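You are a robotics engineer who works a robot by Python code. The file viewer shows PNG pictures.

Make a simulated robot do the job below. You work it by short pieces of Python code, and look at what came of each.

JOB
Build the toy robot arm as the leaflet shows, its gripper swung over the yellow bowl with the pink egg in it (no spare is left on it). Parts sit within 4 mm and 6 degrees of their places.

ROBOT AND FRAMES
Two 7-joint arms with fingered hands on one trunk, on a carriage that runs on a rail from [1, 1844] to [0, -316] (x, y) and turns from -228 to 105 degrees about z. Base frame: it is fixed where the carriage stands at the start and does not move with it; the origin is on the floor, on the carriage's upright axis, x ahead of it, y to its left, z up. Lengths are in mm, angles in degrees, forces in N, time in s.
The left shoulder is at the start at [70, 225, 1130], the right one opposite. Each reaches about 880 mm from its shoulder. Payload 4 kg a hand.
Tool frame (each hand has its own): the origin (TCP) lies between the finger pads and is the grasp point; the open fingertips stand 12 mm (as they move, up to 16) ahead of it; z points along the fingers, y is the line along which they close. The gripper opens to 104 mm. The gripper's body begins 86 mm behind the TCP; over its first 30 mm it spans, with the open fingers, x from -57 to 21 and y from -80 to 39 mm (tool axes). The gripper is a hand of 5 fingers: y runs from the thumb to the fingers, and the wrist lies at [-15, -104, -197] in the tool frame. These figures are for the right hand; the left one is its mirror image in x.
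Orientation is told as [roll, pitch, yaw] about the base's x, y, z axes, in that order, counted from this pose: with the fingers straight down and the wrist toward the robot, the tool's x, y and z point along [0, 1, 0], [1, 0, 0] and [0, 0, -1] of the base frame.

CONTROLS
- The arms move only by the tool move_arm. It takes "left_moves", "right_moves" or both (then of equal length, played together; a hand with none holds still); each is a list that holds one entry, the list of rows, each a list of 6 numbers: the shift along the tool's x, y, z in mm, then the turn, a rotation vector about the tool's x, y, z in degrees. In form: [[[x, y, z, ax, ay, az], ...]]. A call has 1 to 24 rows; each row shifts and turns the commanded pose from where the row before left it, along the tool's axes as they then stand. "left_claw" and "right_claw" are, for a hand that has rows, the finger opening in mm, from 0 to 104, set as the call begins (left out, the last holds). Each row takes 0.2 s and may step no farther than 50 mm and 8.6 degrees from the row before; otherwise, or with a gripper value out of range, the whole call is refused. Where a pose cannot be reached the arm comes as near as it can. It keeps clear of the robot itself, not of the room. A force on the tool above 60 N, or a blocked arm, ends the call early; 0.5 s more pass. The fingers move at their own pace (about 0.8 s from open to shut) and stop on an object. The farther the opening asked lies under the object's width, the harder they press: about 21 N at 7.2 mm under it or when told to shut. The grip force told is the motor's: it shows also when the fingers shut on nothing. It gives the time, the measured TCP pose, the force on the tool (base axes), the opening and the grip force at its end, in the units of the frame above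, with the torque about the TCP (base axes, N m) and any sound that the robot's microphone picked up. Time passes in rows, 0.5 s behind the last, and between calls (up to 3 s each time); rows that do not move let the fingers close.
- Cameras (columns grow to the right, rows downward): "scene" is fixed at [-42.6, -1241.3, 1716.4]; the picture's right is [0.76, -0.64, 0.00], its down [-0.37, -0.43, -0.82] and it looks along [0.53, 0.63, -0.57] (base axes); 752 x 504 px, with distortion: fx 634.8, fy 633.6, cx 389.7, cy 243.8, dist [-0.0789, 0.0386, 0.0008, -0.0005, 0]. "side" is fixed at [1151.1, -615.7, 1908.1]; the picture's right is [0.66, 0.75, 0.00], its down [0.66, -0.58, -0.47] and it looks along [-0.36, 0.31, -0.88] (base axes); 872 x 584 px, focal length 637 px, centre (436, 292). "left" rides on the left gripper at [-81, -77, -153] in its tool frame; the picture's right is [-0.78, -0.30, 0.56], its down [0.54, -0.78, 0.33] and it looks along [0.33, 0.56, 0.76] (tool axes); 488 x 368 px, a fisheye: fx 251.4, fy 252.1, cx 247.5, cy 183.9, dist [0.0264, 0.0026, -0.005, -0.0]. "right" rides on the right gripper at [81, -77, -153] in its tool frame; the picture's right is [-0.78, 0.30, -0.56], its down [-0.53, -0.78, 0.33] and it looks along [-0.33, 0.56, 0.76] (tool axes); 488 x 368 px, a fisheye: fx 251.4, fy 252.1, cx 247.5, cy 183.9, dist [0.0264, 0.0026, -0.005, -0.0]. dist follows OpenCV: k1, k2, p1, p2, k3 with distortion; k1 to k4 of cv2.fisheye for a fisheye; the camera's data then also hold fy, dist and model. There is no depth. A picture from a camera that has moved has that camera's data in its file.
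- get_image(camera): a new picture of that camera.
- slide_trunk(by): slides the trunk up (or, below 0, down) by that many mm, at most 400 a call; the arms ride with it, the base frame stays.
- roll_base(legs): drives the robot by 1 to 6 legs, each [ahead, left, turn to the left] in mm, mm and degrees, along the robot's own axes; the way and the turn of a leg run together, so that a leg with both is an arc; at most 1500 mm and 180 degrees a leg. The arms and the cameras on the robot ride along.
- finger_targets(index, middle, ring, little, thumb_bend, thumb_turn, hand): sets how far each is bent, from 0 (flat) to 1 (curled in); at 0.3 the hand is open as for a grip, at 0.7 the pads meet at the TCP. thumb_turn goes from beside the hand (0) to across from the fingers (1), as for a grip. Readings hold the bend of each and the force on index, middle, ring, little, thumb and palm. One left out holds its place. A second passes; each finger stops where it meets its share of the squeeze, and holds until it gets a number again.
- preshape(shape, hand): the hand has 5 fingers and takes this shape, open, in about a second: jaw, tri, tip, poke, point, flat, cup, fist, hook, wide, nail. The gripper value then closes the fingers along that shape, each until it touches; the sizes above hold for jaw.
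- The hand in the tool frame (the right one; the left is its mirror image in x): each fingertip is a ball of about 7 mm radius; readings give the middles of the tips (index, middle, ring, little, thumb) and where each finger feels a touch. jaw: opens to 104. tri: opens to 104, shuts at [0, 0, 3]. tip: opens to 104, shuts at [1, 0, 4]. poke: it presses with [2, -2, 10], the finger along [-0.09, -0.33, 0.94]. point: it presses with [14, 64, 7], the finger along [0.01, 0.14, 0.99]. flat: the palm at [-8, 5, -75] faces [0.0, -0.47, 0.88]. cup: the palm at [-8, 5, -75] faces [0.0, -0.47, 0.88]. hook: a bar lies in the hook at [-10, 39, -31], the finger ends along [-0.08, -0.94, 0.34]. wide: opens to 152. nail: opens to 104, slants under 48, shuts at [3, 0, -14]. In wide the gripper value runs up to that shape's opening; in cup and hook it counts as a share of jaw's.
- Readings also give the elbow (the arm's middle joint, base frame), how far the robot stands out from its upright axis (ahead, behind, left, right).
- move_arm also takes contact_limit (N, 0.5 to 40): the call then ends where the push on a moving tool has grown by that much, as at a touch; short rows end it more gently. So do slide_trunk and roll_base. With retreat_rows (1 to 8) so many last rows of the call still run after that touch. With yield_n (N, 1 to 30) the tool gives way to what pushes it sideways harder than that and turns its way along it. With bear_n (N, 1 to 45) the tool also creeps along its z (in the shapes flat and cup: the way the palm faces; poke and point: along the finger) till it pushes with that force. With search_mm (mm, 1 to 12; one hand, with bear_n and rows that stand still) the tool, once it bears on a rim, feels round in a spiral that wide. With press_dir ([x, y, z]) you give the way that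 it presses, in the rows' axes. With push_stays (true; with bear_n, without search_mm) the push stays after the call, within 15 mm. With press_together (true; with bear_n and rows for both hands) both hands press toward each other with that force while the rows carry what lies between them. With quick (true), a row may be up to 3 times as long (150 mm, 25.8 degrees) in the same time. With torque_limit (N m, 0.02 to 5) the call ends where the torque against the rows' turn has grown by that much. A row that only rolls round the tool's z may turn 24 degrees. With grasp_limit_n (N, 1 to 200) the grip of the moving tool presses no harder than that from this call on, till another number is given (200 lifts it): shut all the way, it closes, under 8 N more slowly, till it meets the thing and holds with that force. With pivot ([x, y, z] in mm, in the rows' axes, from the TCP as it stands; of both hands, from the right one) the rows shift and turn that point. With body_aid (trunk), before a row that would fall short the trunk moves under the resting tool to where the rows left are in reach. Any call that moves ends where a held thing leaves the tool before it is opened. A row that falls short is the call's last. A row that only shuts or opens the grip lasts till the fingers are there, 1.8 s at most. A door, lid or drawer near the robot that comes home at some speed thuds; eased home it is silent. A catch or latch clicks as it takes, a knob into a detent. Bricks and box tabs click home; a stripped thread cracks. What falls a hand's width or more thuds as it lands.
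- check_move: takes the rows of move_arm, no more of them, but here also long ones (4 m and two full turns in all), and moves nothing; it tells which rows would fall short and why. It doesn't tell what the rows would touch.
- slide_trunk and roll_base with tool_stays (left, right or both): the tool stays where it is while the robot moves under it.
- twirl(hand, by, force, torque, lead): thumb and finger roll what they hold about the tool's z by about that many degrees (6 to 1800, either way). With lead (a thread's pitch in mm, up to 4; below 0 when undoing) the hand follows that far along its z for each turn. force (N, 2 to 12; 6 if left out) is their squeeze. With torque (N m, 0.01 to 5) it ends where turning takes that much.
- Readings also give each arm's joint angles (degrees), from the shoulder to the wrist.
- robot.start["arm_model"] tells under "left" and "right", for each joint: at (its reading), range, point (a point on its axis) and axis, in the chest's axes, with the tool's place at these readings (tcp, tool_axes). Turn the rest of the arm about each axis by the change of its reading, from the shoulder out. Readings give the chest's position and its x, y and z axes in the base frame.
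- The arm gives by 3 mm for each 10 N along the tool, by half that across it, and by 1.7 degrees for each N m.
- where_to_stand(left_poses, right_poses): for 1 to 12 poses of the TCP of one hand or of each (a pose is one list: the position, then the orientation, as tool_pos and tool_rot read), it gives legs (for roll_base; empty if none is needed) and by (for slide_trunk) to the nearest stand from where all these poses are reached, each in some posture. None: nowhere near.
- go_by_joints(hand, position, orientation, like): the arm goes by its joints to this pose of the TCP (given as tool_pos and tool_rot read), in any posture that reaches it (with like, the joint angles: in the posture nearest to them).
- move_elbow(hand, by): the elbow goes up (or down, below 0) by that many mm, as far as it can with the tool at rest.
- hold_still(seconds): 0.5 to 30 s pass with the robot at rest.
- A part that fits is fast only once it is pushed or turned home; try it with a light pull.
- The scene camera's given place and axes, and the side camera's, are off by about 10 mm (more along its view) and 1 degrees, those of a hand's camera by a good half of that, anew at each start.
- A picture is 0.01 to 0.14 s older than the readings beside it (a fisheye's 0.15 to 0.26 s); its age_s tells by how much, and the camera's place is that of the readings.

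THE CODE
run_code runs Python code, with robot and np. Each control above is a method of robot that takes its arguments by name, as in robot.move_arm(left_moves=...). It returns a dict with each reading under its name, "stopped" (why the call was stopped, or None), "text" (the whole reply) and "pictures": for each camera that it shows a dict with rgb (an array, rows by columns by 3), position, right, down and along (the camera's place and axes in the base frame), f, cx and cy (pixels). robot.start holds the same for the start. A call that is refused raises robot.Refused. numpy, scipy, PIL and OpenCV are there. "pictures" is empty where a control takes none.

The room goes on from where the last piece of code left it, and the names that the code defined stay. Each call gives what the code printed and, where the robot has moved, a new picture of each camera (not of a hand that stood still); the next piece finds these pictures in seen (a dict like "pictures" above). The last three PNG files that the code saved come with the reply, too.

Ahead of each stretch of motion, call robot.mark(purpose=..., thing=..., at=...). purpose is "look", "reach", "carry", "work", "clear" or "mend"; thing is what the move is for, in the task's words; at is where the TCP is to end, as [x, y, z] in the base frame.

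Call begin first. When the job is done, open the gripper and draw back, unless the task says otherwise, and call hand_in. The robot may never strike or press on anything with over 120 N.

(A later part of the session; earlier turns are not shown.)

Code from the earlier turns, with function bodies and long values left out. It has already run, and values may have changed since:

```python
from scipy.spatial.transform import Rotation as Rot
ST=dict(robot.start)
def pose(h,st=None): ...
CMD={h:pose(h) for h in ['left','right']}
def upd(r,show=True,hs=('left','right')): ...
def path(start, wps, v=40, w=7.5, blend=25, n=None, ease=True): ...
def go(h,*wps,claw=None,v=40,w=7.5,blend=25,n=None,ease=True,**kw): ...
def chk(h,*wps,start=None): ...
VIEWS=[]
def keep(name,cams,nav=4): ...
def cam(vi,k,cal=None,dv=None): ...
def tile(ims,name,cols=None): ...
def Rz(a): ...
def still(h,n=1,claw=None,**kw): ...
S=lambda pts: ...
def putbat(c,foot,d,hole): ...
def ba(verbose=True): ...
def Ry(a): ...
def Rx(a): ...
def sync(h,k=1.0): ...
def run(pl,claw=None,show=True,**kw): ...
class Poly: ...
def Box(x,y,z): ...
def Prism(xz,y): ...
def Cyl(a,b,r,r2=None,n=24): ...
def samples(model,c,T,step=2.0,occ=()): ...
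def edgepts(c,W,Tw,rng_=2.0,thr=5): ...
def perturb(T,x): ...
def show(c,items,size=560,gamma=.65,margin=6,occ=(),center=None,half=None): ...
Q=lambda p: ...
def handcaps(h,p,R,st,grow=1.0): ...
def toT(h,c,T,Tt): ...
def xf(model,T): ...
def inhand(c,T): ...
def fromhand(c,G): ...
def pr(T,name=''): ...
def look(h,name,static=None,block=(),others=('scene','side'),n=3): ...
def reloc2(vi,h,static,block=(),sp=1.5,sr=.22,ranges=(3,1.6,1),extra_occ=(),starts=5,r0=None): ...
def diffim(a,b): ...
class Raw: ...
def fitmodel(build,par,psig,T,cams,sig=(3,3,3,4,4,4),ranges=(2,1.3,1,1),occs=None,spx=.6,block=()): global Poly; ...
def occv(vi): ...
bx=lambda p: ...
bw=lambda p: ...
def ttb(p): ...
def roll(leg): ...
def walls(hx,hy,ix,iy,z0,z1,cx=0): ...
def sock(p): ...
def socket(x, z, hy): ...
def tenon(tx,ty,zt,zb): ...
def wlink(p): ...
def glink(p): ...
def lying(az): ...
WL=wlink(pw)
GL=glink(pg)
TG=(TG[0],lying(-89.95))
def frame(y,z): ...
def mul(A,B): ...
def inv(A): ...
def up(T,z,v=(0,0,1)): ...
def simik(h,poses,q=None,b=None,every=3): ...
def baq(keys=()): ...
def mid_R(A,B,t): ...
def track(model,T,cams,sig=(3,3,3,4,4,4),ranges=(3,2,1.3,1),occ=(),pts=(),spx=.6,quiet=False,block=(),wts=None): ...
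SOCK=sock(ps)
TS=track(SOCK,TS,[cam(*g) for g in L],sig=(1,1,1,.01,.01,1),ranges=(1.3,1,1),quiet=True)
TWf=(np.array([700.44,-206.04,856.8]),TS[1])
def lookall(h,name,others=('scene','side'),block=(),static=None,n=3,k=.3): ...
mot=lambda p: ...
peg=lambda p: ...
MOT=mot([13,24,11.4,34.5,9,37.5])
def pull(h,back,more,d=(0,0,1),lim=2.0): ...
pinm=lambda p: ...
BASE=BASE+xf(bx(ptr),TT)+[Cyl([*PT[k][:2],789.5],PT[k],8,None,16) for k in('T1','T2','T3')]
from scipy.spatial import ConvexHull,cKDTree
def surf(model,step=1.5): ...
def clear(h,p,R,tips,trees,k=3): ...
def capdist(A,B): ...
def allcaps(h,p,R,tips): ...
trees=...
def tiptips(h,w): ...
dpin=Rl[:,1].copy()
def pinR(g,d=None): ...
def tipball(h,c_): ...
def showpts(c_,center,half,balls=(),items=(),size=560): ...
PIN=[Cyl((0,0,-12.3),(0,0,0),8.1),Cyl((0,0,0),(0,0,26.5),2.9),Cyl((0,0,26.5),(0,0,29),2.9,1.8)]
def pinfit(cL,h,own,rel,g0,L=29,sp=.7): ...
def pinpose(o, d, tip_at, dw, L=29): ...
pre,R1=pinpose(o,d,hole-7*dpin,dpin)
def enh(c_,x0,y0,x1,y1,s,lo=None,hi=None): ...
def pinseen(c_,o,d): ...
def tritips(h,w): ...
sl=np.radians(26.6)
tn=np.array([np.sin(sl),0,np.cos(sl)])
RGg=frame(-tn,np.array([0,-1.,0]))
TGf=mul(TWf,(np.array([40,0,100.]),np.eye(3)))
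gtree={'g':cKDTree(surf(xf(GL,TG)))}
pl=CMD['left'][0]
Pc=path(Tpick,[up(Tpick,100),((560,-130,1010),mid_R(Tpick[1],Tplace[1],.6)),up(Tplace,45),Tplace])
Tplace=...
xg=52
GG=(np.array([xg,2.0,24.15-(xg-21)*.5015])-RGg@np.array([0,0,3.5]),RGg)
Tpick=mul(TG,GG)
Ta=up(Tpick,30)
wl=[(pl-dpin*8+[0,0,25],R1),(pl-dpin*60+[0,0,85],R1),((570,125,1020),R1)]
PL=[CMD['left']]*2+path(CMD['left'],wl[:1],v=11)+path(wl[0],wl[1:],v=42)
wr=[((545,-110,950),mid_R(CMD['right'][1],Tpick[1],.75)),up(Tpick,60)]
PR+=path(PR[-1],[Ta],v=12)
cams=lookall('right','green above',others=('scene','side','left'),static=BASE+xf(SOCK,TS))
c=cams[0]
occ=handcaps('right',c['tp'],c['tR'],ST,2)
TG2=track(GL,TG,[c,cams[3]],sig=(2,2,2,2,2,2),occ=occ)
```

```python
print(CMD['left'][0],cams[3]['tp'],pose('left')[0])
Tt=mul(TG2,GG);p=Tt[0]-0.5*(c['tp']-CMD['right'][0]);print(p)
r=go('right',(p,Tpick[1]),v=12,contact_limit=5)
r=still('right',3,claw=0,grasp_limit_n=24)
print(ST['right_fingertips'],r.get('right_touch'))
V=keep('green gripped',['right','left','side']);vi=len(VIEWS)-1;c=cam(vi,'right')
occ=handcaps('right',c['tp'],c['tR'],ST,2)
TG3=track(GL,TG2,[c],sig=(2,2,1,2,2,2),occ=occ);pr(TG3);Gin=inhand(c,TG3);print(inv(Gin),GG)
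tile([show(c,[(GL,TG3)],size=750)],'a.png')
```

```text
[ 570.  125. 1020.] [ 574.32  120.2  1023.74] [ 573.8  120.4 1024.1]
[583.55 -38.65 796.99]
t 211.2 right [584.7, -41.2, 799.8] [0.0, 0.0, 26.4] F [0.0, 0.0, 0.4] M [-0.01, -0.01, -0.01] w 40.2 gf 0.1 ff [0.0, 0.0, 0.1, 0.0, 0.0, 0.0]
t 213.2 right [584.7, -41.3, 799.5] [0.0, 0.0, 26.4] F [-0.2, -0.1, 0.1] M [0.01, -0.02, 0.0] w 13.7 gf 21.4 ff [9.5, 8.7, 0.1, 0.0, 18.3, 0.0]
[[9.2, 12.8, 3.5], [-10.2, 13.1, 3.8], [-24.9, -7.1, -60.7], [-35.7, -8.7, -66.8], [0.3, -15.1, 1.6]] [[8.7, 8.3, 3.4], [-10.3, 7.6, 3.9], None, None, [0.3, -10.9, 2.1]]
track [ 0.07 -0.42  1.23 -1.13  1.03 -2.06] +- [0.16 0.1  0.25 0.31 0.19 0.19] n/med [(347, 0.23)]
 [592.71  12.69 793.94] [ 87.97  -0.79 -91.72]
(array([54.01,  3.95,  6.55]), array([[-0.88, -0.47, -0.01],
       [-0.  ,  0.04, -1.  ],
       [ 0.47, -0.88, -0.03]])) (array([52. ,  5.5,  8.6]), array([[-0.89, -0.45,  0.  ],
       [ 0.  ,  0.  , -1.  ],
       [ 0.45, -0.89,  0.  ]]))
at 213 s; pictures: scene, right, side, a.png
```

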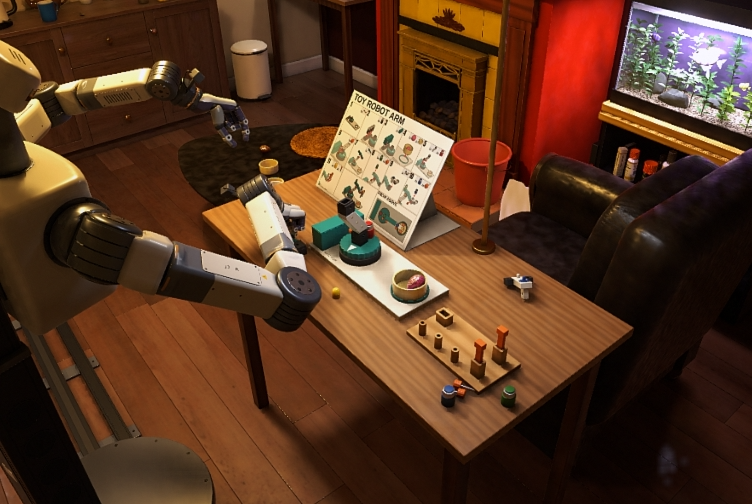

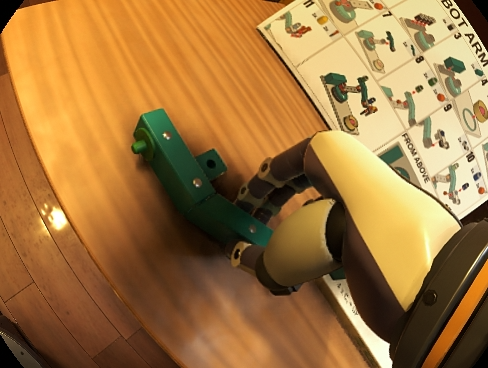

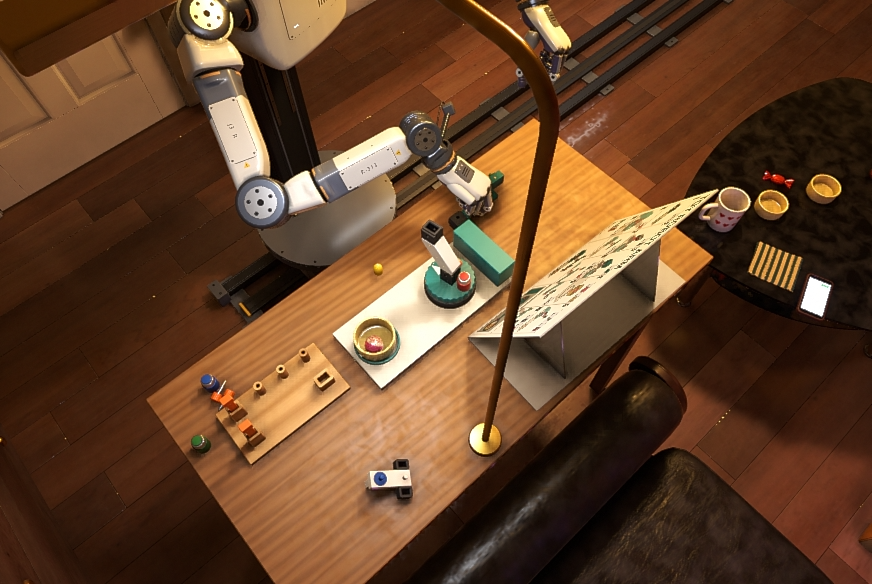

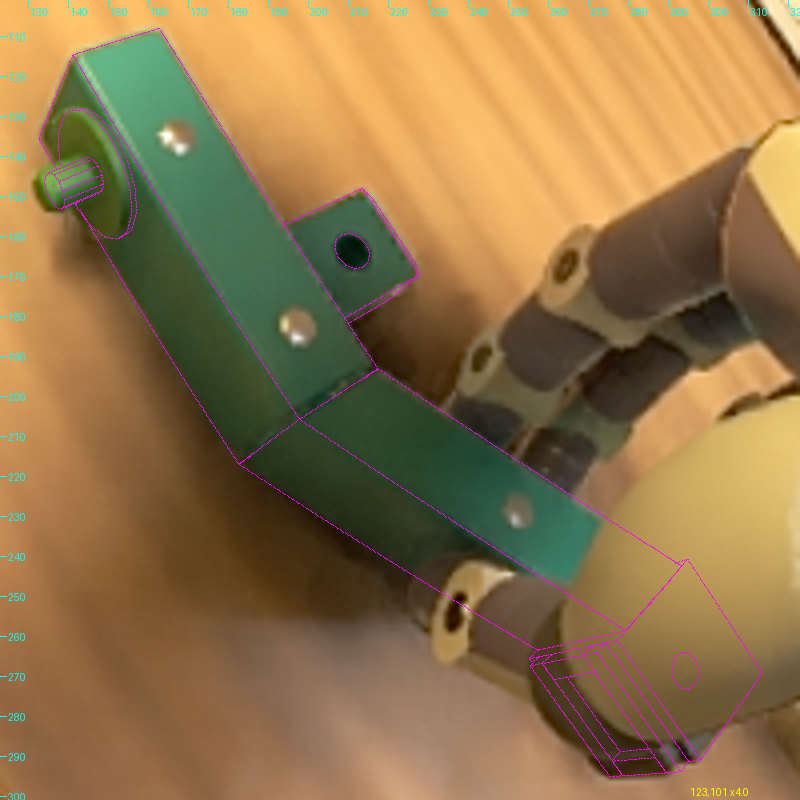

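```python
CEN=np.array([700.44,-206.04,856.8])
def toyT(az): return (CEN.copy(),Rz(az))
PINZ=(np.array([0,-13.5,0.]),frame(np.array([1.,0,0]),np.array([0,1.,0])))
Tw0=toyT(-165.14)
MOTw=xf(MOT,(np.array([-33.3,0,-24.8]),np.eye(3)))
SOCKw=xf(SOCK,(np.array([0,0,-856.85]),np.eye(3)))
ARM1=SOCKw+WL+MOTw+xf(PIN,PINZ)
cs=[cams[1],cams[2],cams[3]]
Tw=track(ARM1,Tw0,cs,sig=(.3,.3,.3,.3,.3,4),ranges=(3,2,1.3,1,1));pr(Tw)
tile([show(k,[(ARM1,Tw)],size=560) for k in cs],'a.png')
```

```text
track [-0.21 -0.65 -0.87  0.26 -0.75 -3.81] +- [0.09 0.11 0.09 0.13 0.08 0.21] n/med [(331, 0.29), (459, 0.27), (340, 0.34)]
 [ 700.23 -206.69  855.93] [  -0.09    0.79 -168.95]
at 213 s; pictures: a.png
```

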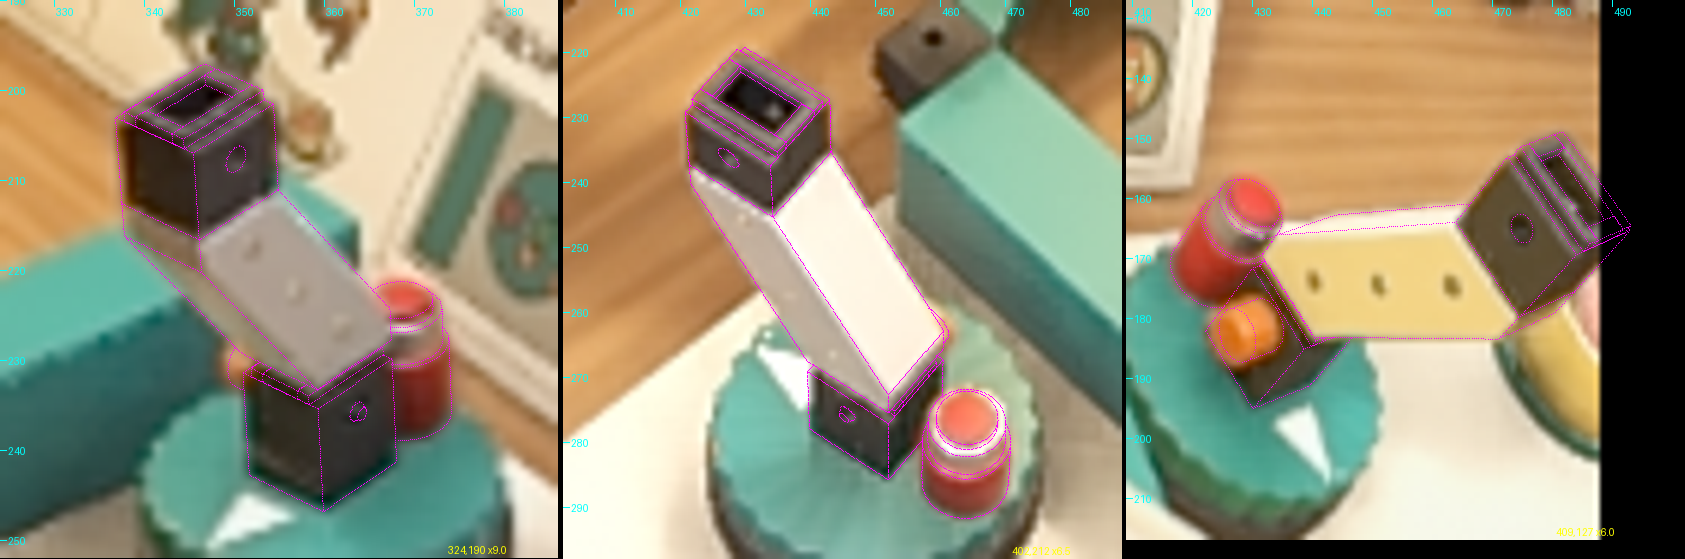

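```python
sync('right',.8);sync('left',.9)
TOY=xf(ARM1,Tw);STATIC=BASE+TOY;trees['toy']=cKDTree(surf(TOY))
TGf=mul(Tw,(np.array([40,0,100.]),np.eye(3)))
Tplace=mul(TGf,inv(Gin));pr(Tplace)
GLs=surf(GL,3)
def partclear(S,T): 
    X=S@T[1].T+T[0];return {k:round(float(t.query(X)[0].min()),1) for k,t in trees.items()}
T0r=CMD['right']
wr=[up(T0r,95),((555,-140,1005),mid_R(T0r[1],Tplace[1],.55)),up(Tplace,62)]
PR=path(T0r,wr,v=38,blend=30);PR+=path(PR[-1],[up(Tplace,34)],v=11)
simik('right',PR)
for b in PR: print(b[0].round(),partclear(GLs,mul(b,Gin)),clear('right',*b,tritips('right',14),trees,1)['toy'],capdist(allcaps('left',*CMD['left'],tiptips('left',24)),allcaps('right',*b,tritips('right',14)))[0])
print(chk('right',*wr,Tplace))
```

```text
sync right measured-cmd [ 1.13 -2.39  1.88] [-0.03  0.1  -0.25]
sync left measured-cmd [ 3.83 -5.32  5.14] [0.78 0.17 0.3 ]
 [ 607.32 -229.03  961.17] [-92.1  -28.92  11.28]
[584. -41. 820.] [ 52.  31. -60. 104.  33. -79.  48.] e 0 elbow [ 400. -398.  951.] wrist [ 498. -100. 1018.]
[581. -52. 907.] [ 63.  35. -59. 107.  48. -85.  54.] e 0 elbow [ 423. -413. 1004.] wrist [ 506. -121. 1106.]
[571. -88. 946.] [ 65.  44. -54. 108.  65. -83.  65.] e 0 elbow [ 409. -461. 1027.] wrist [ 526. -185. 1143.]
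[ 560. -123.  986.] [ 64.  53. -49. 108.  82. -80.  76.] e 0 elbow [ 384. -507. 1043.] wrist [ 538. -254. 1166.]
[ 567. -160. 1009.] [ 59.  61. -43. 105.  96. -75.  83.] e 0 elbow [ 352. -543. 1047.] wrist [ 554. -322. 1162.]
[ 589. -198. 1017.] [ 51.  66. -37. 100. 108. -70.  88.] e 0 elbow [ 324. -565. 1042.] wrist [ 573. -387. 1136.]
[ 607. -229. 1023.] [ 42.  67. -29.  96. 117. -67.  93.] e 0 elbow [ 305. -576. 1033.] wrist [ 579. -432. 1114.]
[ 607. -229.  999.] [ 37.  66. -26.  95. 115. -67.  91.] e 0 elbow [ 301. -573. 1018.] wrist [ 579. -432. 1089.]
[ 607. -229.  995.] [ 36.  65. -26.  95. 114. -67.  91.] e 0 elbow [ 300. -572. 1015.] wrist [ 579. -432. 1086.]
[584. -41. 820.] {'toy': 114.4, 'base': 18.2, 'tt': 89.8} [(118.2, 'wrist')] (117.2, 'thD', 'cam')
[584. -41. 857.] {'toy': 111.8, 'base': 24.6, 'tt': 90.5} [(119.1, 'wrist')] (107.7, 'th2', 'cam')
[584. -43. 889.] {'toy': 108.1, 'base': 33.4, 'tt': 97.0} [(118.4, 'palm3')] (107.7, 'th2', 'cam')
[581. -52. 907.] {'toy': 98.7, 'base': 47.4, 'tt': 101.9} [(102.4, 'palm3')] (118.3, 'th1', 'cam')
[577. -64. 920.] {'toy': 89.9, 'base': 59.1, 'tt': 106.7} [(84.8, 'palm3')] (131.8, 'cam', 'cam')
[574. -76. 933.] {'toy': 84.4, 'base': 71.6, 'tt': 113.5} [(68.8, 'palm3')] (138.3, 'cam', 'cam')
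[571. -88. 946.] {'toy': 82.8, 'base': 84.5, 'tt': 122.9} [(55.3, 'palm3')] (151.4, 'cam', 'cam')
[567. -99. 959.] {'toy': 84.5, 'base': 97.8, 'tt': 133.9} [(45.7, 'palm3')] (169.7, 'cam', 'cam')
[ 564. -111.  972.] {'toy': 87.5, 'base': 111.6, 'tt': 146.1} [(41.4, 'palm3')] (191.7, 'cam', 'cam')
[ 560. -123.  986.] {'toy': 88.2, 'base': 126.1, 'tt': 158.9} [(42.7, 'palm3')] (215.4, 'thD', 'idxD')
[ 557. -135.  998.] {'toy': 90.9, 'base': 140.8, 'tt': 170.7} [(49.2, 'palm3')] (225.6, 'thD', 'idxD')
[ 559. -147. 1006.] {'toy': 90.4, 'base': 149.2, 'tt': 175.8} [(52.2, 'palm3')] (237.8, 'thD', 'idxD')
[ 567. -160. 1009.] {'toy': 83.6, 'base': 151.7, 'tt': 175.1} [(41.6, 'midP')] (251.4, 'thD', 'idxD')
[ 574. -172. 1012.] {'toy': 68.8, 'base': 153.3, 'tt': 174.8} [(32.9, 'midP')] (265.4, 'thD', 'idxD')
[ 582. -185. 1014.] {'toy': 55.8, 'base': 155.1, 'tt': 175.1} [(28.5, 'midP')] (279.4, 'thD', 'idxD')
[ 589. -198. 1017.] {'toy': 44.9, 'base': 158.6, 'tt': 173.2} [(26.7, 'midP')] (293.6, 'thD', 'idxD')
[ 597. -211. 1019.] {'toy': 38.3, 'base': 163.4, 'tt': 172.3} [(24.6, 'idxP')] (307.8, 'thD', 'idxD')
[ 604. -224. 1022.] {'toy': 36.8, 'base': 168.4, 'tt': 172.2} [(27.0, 'idxP')] (322.0, 'thD', 'idxD')
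[ 607. -229. 1023.] {'toy': 36.9, 'base': 170.6, 'tt': 172.3} [(29.3, 'idxM')] (327.7, 'thD', 'idxD')
[ 607. -229. 1018.] {'toy': 31.4, 'base': 165.6, 'tt': 166.7} [(24.7, 'idxM')] (327.9, 'thD', 'idxD')
[ 607. -229. 1008.] {'toy': 22.1, 'base': 157.2, 'tt': 157.3} [(17.8, 'idxM')] (328.3, 'thD', 'thD')
[ 607. -229.  999.] {'toy': 12.8, 'base': 149.0, 'tt': 148.0} [(12.2, 'idxM')] (328.4, 'thD', 'thD')
[ 607. -229.  995.] {'toy': 9.2, 'base': 145.7, 'tt': 144.3} [(10.7, 'idxM')] (328.6, 'thD', 'thD')
every row is in reach
right fingertips at the last pose, as now bent (base frame): [[621.0, -223.0, 954.0], [605.0, -226.0, 945.0], [594.0, -294.0, 958.0], [585.0, -301.0, 953.0], [601.0, -228.0, 975.0]]
at 213 s; pictures: scene, side
```

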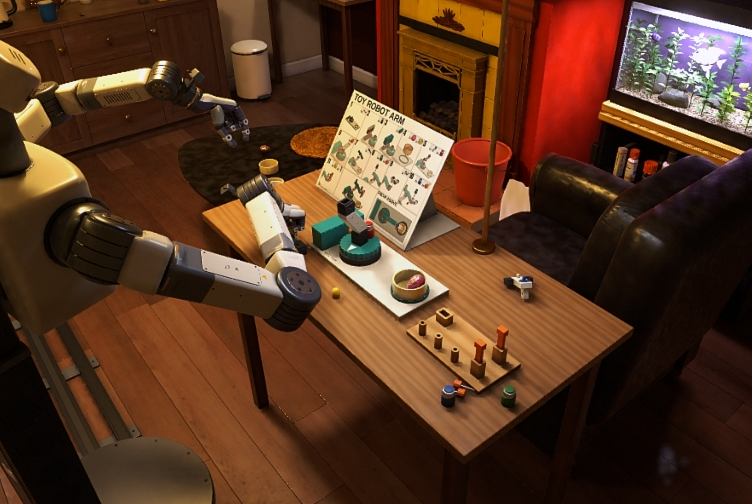

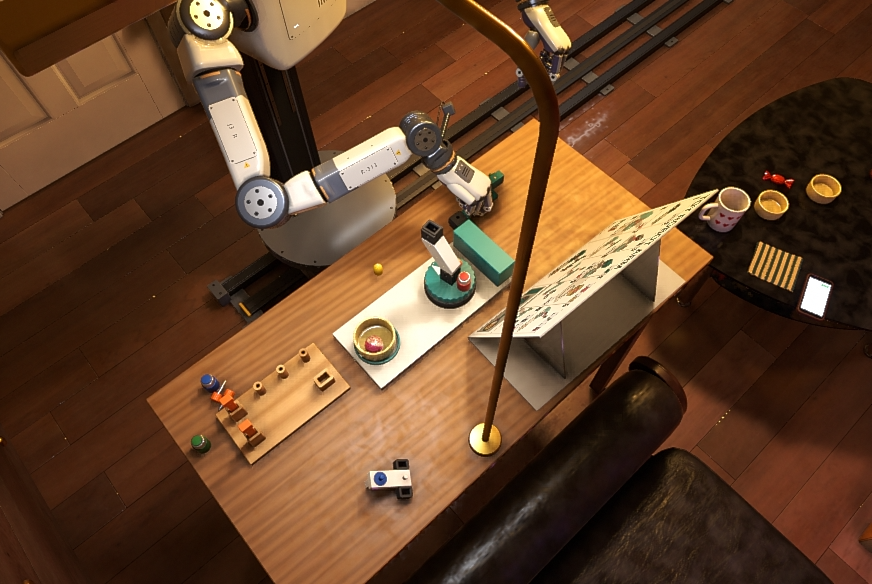

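```python
robot.mark(purpose='carry',thing='green link',at=[float(x) for x in Tplace[0].round()])
r=run({'right':PR})
cams=lookall('right','green over',others=('scene','side','left'),block=xf(GL,mul(CMD['right'],Gin)));c=cams[0]
occ=handcaps('right',c['tp'],c['tR'],ST,2)
Tg=track(GL,fromhand(c,Gin),cams,sig=(2,2,2,3,3,3),occ=occ);pr(Tg)
Tw2=track(ARM1,Tw,cams,sig=(.5,.5,.5,.5,.5,1),occ=occ,block=xf(GL,Tg));pr(Tw2)
rel=mul(inv(mul(Tw2,(np.array([40,0,100.]),np.eye(3)))),Tg);pr(rel)
ce_=TGf[0]+[0,0,25]
tile([show(k,[(GL,Tg),(ARM1,Tw2,(0,255,0))],size=640,center=ce_,half=hf) for k,hf in zip(cams,(100,45,55,45))],'a.png',2)
```

```text
t 218.1 right [610.7, -227.9, 996.0] [86.2, 61.2, 7.1] F [-0.2, -0.1, -0.3] M [0.02, 0.03, 0.0] w 13.5 gf 21.4 ff [9.8, 8.8, 0.1, 0.0, 18.1, 0.0]
reloc2 [-0.46  0.07  0.88 -0.28 -0.3   0.19] n 821 scores [287, 287, 287, 286, 286]
reloc2 [ 0.22  0.18 -0.77  0.1  -0.07  0.02] n 566 scores [272, 272, 272, 272, 272]
seen-cmd [2.34 0.86 1.57]
track [ 0.37  0.39  0.76  0.76 -0.25  0.59] +- [0.06 0.11 0.07 0.14 0.09 0.1 ] n/med [(409, 0.35), (284, 0.41), (304, 0.38), (53, 0.49)]
 [ 662.29 -213.26  991.67] [  -0.46    1.17 -168.05]
track [ 0.22 -0.15  0.01 -0.05 -0.17 -0.03] +- [0.07 0.09 0.08 0.09 0.05 0.16] n/med [(465, 0.32), (1, 0.35), (414, 0.26), (338, 0.3)]
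 [ 700.45 -206.84  855.94] [  -0.      0.95 -168.98]
 [-3.56 -0.99 36.34] [-0.47  0.23  0.94]
at 218 s; pictures: scene, right, side, a.png
```

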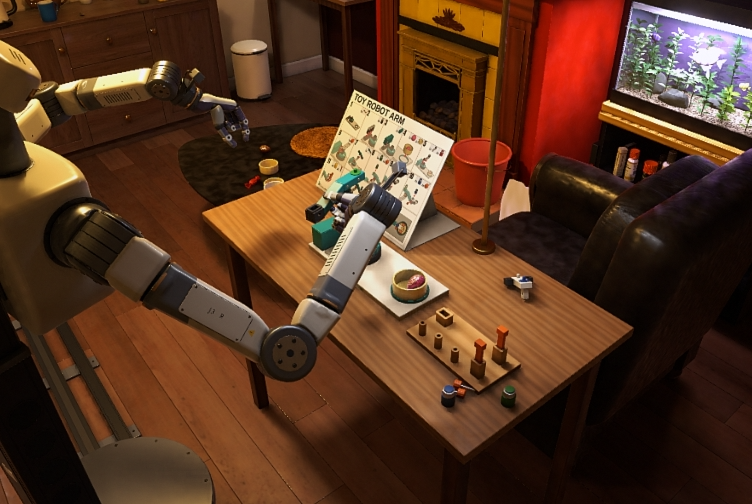

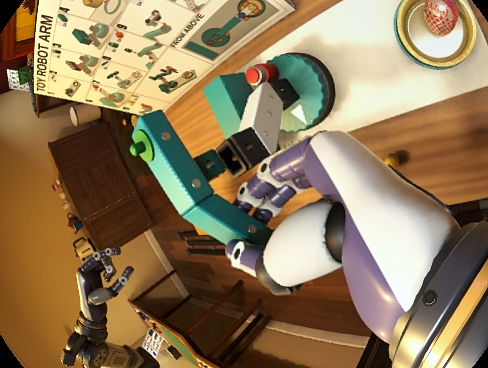

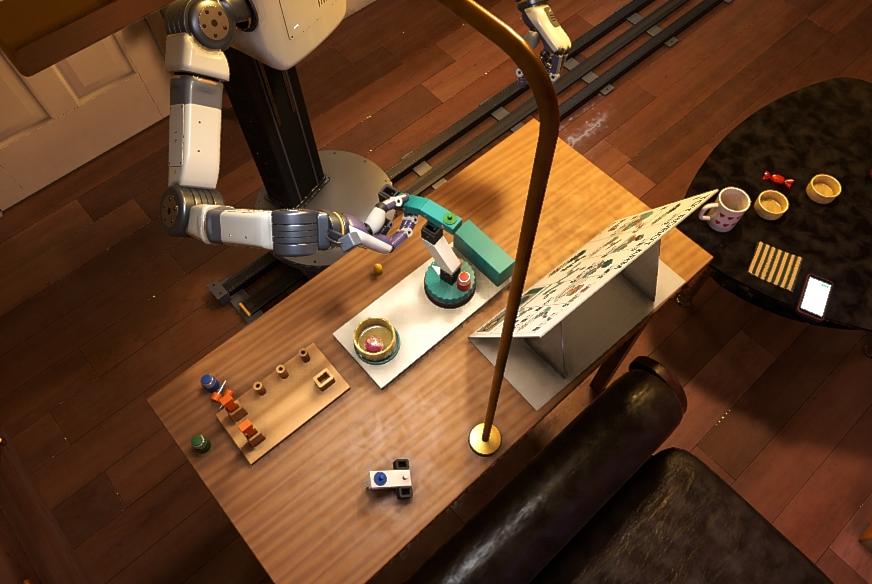

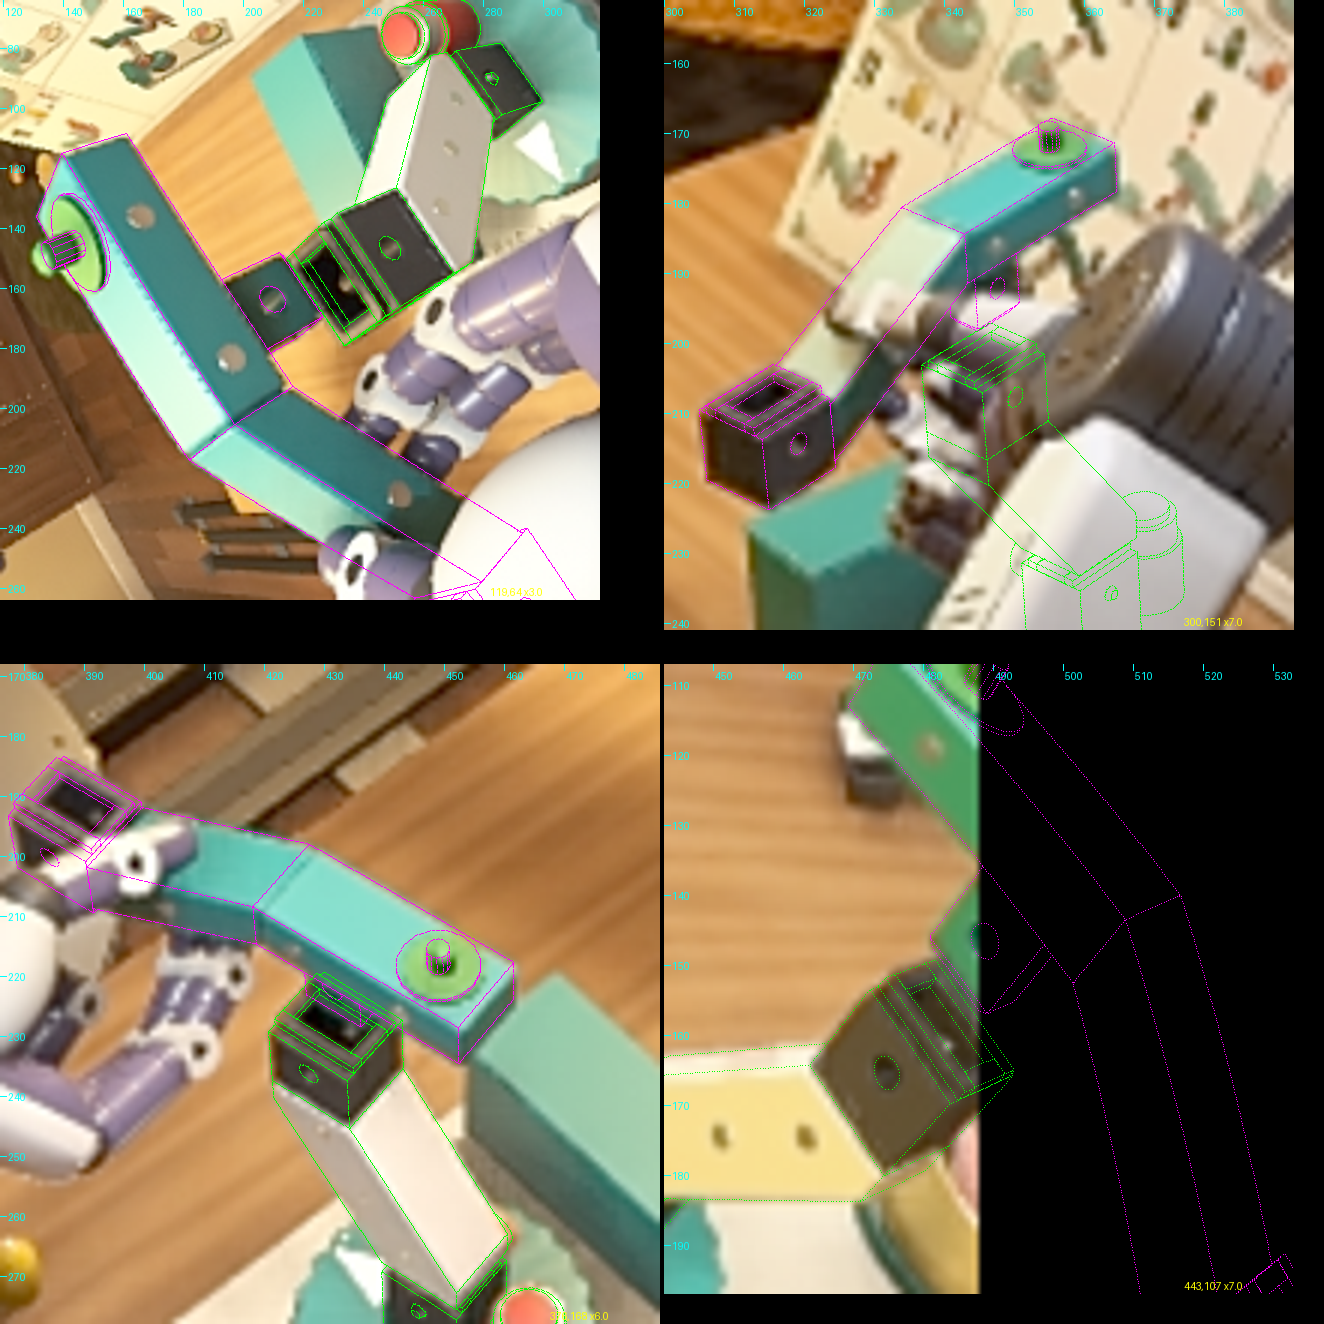

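```python
TGf=mul(Tw2,(np.array([40,0,100.]),np.eye(3)))
tg=toT('right',c,Tg,up(TGf,28,TGf[1][:,2]));tg=(tg[0]+0.3*(c['tp']-CMD['right'][0]),tg[1])
Gin=inhand(c,Tg)
r=go('right',tg,v=4.5,contact_limit=3)
cams=lookall('right','green over2',others=('scene','side','left'),block=xf(GL,mul(CMD['right'],Gin)));c=cams[0]
occ=handcaps('right',c['tp'],c['tR'],ST,2)
Tg=track(GL,fromhand(c,Gin),cams,sig=(1,1,1,1,1,1),occ=occ);pr(Tg)
Tw2=track(ARM1,Tw2,[cams[i] for i in(0,2,3)],sig=(.5,.5,.5,.5,.5,1),occ=occ,block=xf(GL,Tg));pr(Tw2)
rel=mul(inv(mul(Tw2,(np.array([40,0,100.]),np.eye(3)))),Tg);pr(rel)
ce_=TGf[0]+[0,0,15]
tile([show(k,[(GL,Tg),(ARM1,Tw2,(0,255,0))],size=640,center=ce_,half=hf) for k,hf in zip([cams[0],cams[3]],(45,30))],'a.png',2)
```

```text
t 219.0 right [607.2, -228.0, 987.7] [85.3, 61.0, 5.3] F [0.7, -0.9, 0.4] M [0.05, 0.01, 0.04] w 13.6 gf 21.1 ff [9.9, 9.1, 0.1, 0.1, 18.4, 0.0]
reloc2 [-0.03  0.3   0.82 -0.26 -0.25  0.33] n 829 scores [286, 286, 286, 286, 285]
reloc2 [ 0.32  0.01 -0.74  0.12 -0.06  0.02] n 530 scores [270, 270, 270, 270, 270]
seen-cmd [2.87 1.39 1.49]
track [-0.4   0.53 -0.1   0.62 -0.01  0.21] +- [0.06 0.12 0.07 0.15 0.09 0.1 ] n/med [(409, 0.34), (283, 0.35), (302, 0.51), (61, 0.43)]
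 [ 659.95 -213.42  983.92] [  -0.63    1.47 -168.63]
track [-0.02 -0.05  0.   -0.03 -0.01 -0.  ] +- [0.07 0.09 0.08 0.09 0.05 0.15] n/med [(465, 0.32), (395, 0.26), (326, 0.29)]
 [ 700.44 -206.89  855.95] [   0.03    0.95 -168.98]
 [-1.13 -1.25 28.63] [-0.67  0.52  0.35]
at 219 s; pictures: scene, right, side, a.png
```

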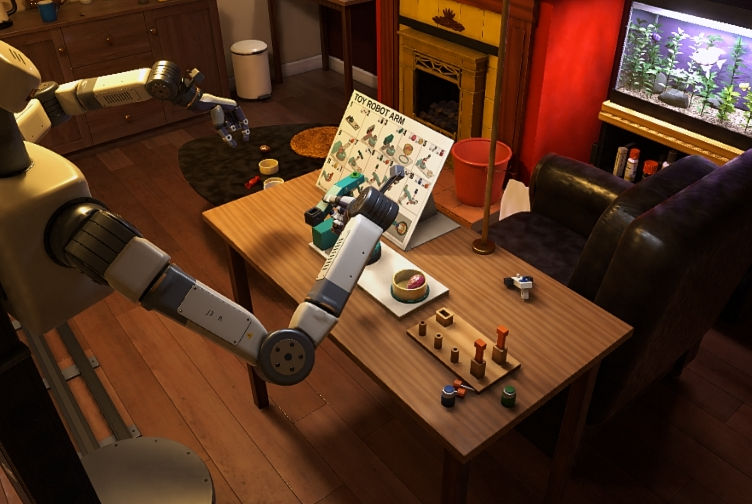

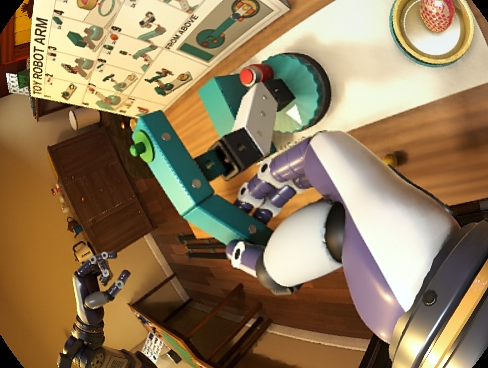

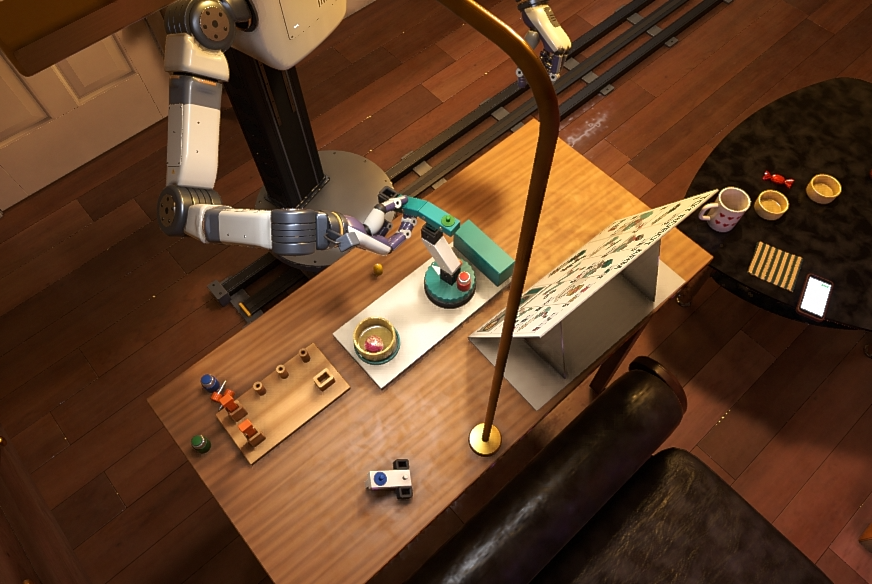

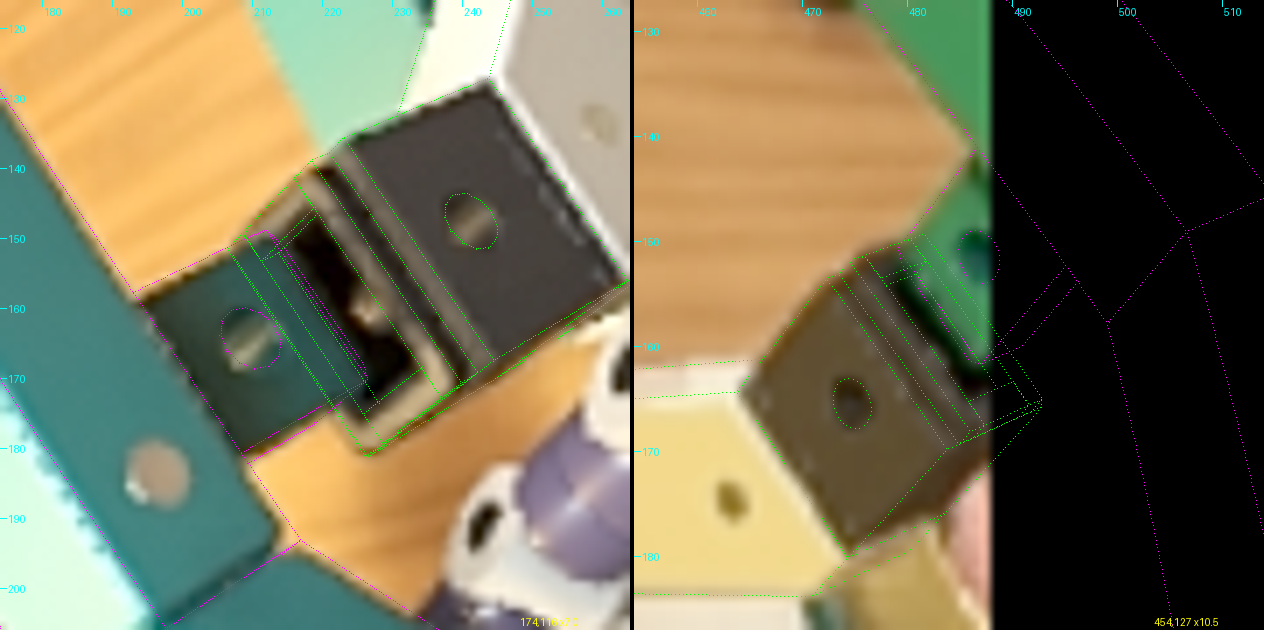

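```python
TGf=mul(Tw2,(np.array([40,0,100.]),np.eye(3)));zu=TGf[1][:,2]
tg=toT('right',c,Tg,up(TGf,26.5,zu));Gin=inhand(c,Tg)
robot.mark(purpose='work',thing='slide the green link into the white link',at=[float(x) for x in (tg[0]-26.5*zu).round()])
r=run({'right':[tg]+[up(tg,-x,zu) for x in(2,5,9,13.5,18,22.5,26,28.5,30)]},contact_limit=4)
print(r['stopped'],r.get('heard'),(CMD['right'][0]-tg[0])@zu)
def lookG(name):
    global cams,c,Tg,Tw2,occ
    cams=lookall('right',name,others=('scene','side','left'),block=xf(GL,mul(CMD['right'],Gin)));c=cams[0]
    occ=handcaps('right',c['tp'],c['tR'],ST,2)
    Tg=track(GL,fromhand(c,Gin),cams[:3],sig=(2,2,2,2,2,2),occ=occ,block=xf(ARM1,Tw2));pr(Tg)
    Tw2=track(ARM1,Tw2,[cams[i] for i in(0,2,3)],sig=(.5,.5,.5,.5,.5,1),occ=occ,block=xf(GL,Tg));pr(Tw2)
    rel=mul(inv(mul(Tw2,(np.array([40,0,100.]),np.eye(3)))),Tg);pr(rel)
    ce_=TGf[0]+[0,0,15]
    tile([show(k,[(GL,Tg),(ARM1,Tw2,(0,255,0))],size=640,center=ce_,half=hf) for k,hf in zip([cams[0],cams[2]],(60,50))],'a.png',2)
lookG('green in')
```

```text
STOPPED: stopped in row 7 (right hand): the force on the tool changed by as much as was asked; the commanded pose now lies on the row's line, as far along as the tool got
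t 221.0 right [606.9, -231.0, 971.4] [84.0, 61.7, 3.6] F [2.1, 0.3, 0.8] M [0.01, -0.03, 0.03] w 12.8 gf 21.4 ff [9.6, 9.8, 0.0, 0.0, 19.9, 0.0]
stopped in row 7 (right hand): the force on the tool changed by as much as was asked; the commanded pose now lies on the row's line, as far along as the tool got None -14.52047787239252
reloc2 [ 0.94  1.31  0.02 -0.61 -0.12  0.21] n 848 scores [264, 264, 264, 264, 241]
reloc2 [ 1.25 -0.04 -1.76  0.07  0.03  0.05] n 515 scores [268, 268, 268, 267, 267]
seen-cmd [ 3.27  0.61 -0.43]
track [-0.7   1.39 -1.33 -2.9  -0.33  1.46] +- [0.1  0.24 0.14 0.42 0.16 0.17] n/med [(136, 0.49), (252, 0.43), (241, 0.35)]
 [ 659.08 -214.51  963.6 ] [   3.16    0.27 -167.79]
track [ 0.05  0.15  0.46  0.38 -0.09  0.02] +- [0.06 0.09 0.08 0.09 0.05 0.14] n/med [(495, 0.28), (375, 0.38), (320, 0.33)]
 [ 700.49 -206.73  856.41] [  -0.33    1.11 -168.97]
 [ 0.04 -0.91  7.98] [ 3.46 -0.85  1.17]
at 221 s; pictures: scene, right, side, a.png
```

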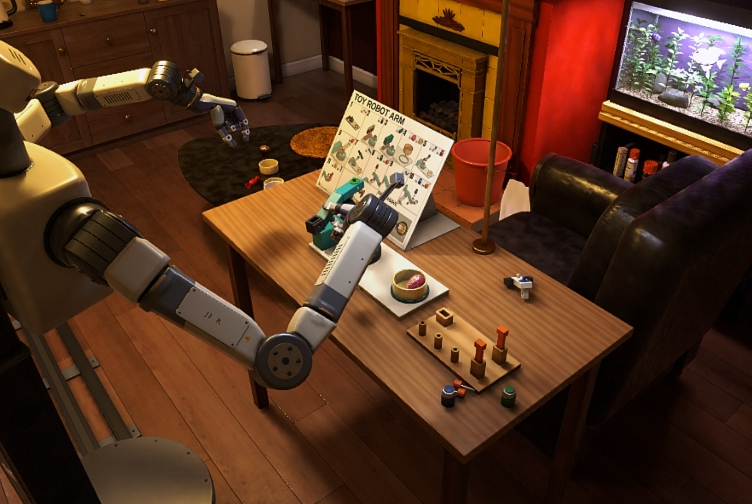

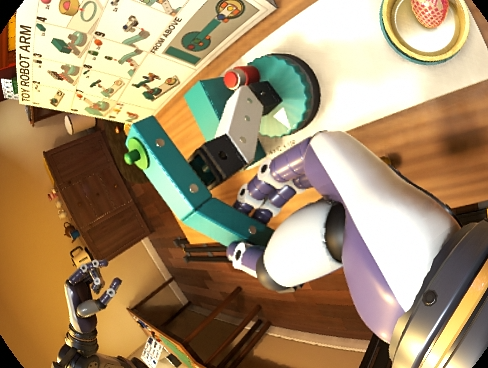

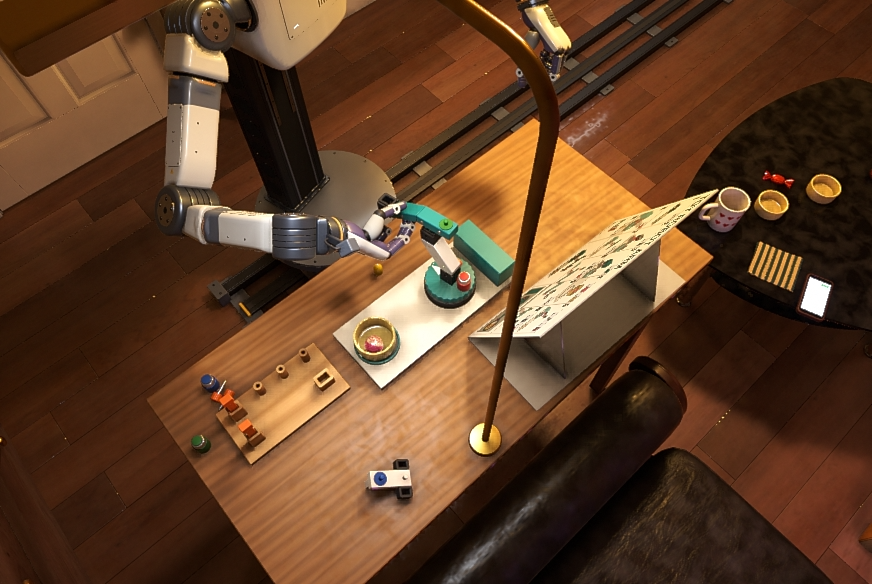

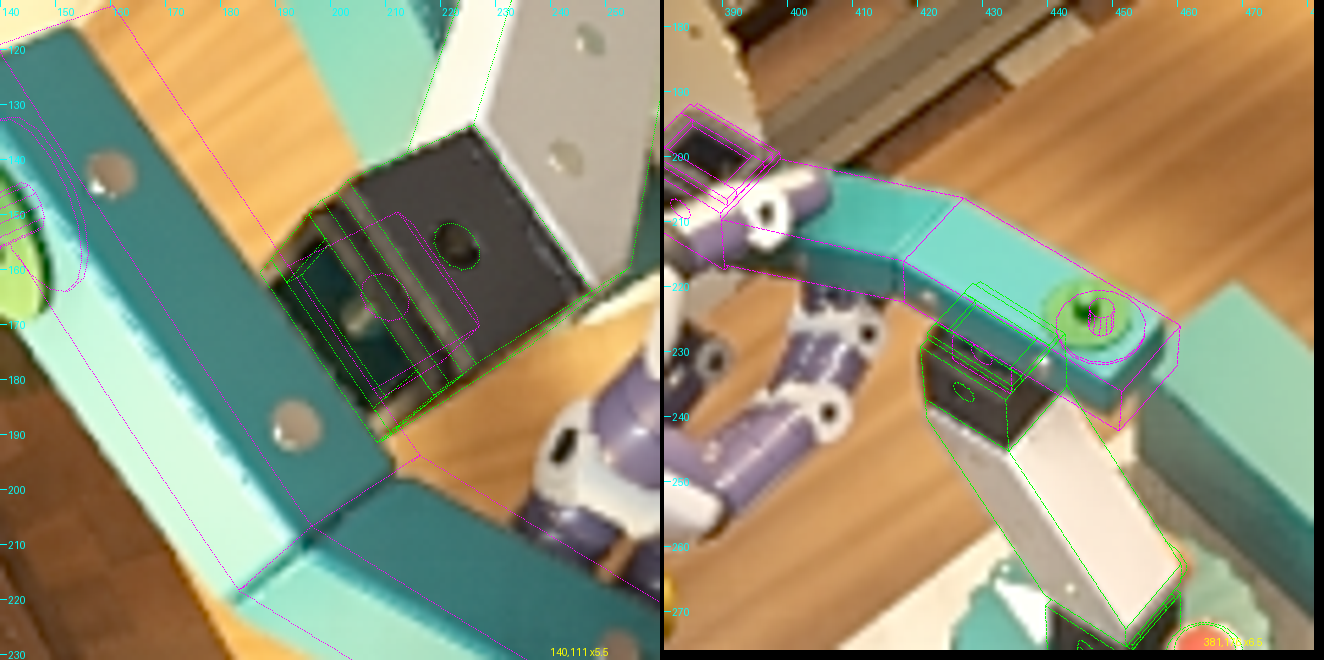

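```python
T_=fromhand(c,Gin);piv=c['tp'];Rr=Rot.from_rotvec(np.radians(4.5)*T_[1][:,1]).as_matrix()
T_=(piv+Rr@(T_[0]-piv),Rr@T_[1])
Tg=track(GL,T_,cams[:3],sig=(2,2,2,3,3,3),occ=occ,block=xf(ARM1,Tw2),ranges=(4,3,2,1.3,1,1));pr(Tg)
rel=mul(inv(mul(Tw2,(np.array([40,0,100.]),np.eye(3)))),Tg);pr(rel);print(inv(inhand(c,Tg)),inv(Gin))
ce_=TGf[0]+[0,0,15]
tile([show(k,[(GL,Tg),(ARM1,Tw2,(0,255,0))],size=640,center=ce_,half=hf) for k,hf in zip(cams,(75,40,50,40))],'a.png',2)
```

```text
track [-0.48 -0.44  0.14 -0.77  0.69  0.49] +- [0.06 0.15 0.08 0.18 0.1  0.12] n/med [(357, 0.41), (287, 0.35), (275, 0.24)]
 [ 659.6  -216.27  969.34] [   0.88    4.2  -168.72]
 [-0.24  0.88 13.73] [1.2  3.09 0.27]
(array([53.75,  3.18,  5.49]), array([[-0.91, -0.4 , -0.03],
       [ 0.01,  0.06, -1.  ],
       [ 0.41, -0.91, -0.05]])) (array([54.17,  3.98,  6.48]), array([[-0.89, -0.46, -0.03],
       [-0.  ,  0.06, -1.  ],
       [ 0.46, -0.88, -0.06]]))
at 221 s; pictures: a.png
```

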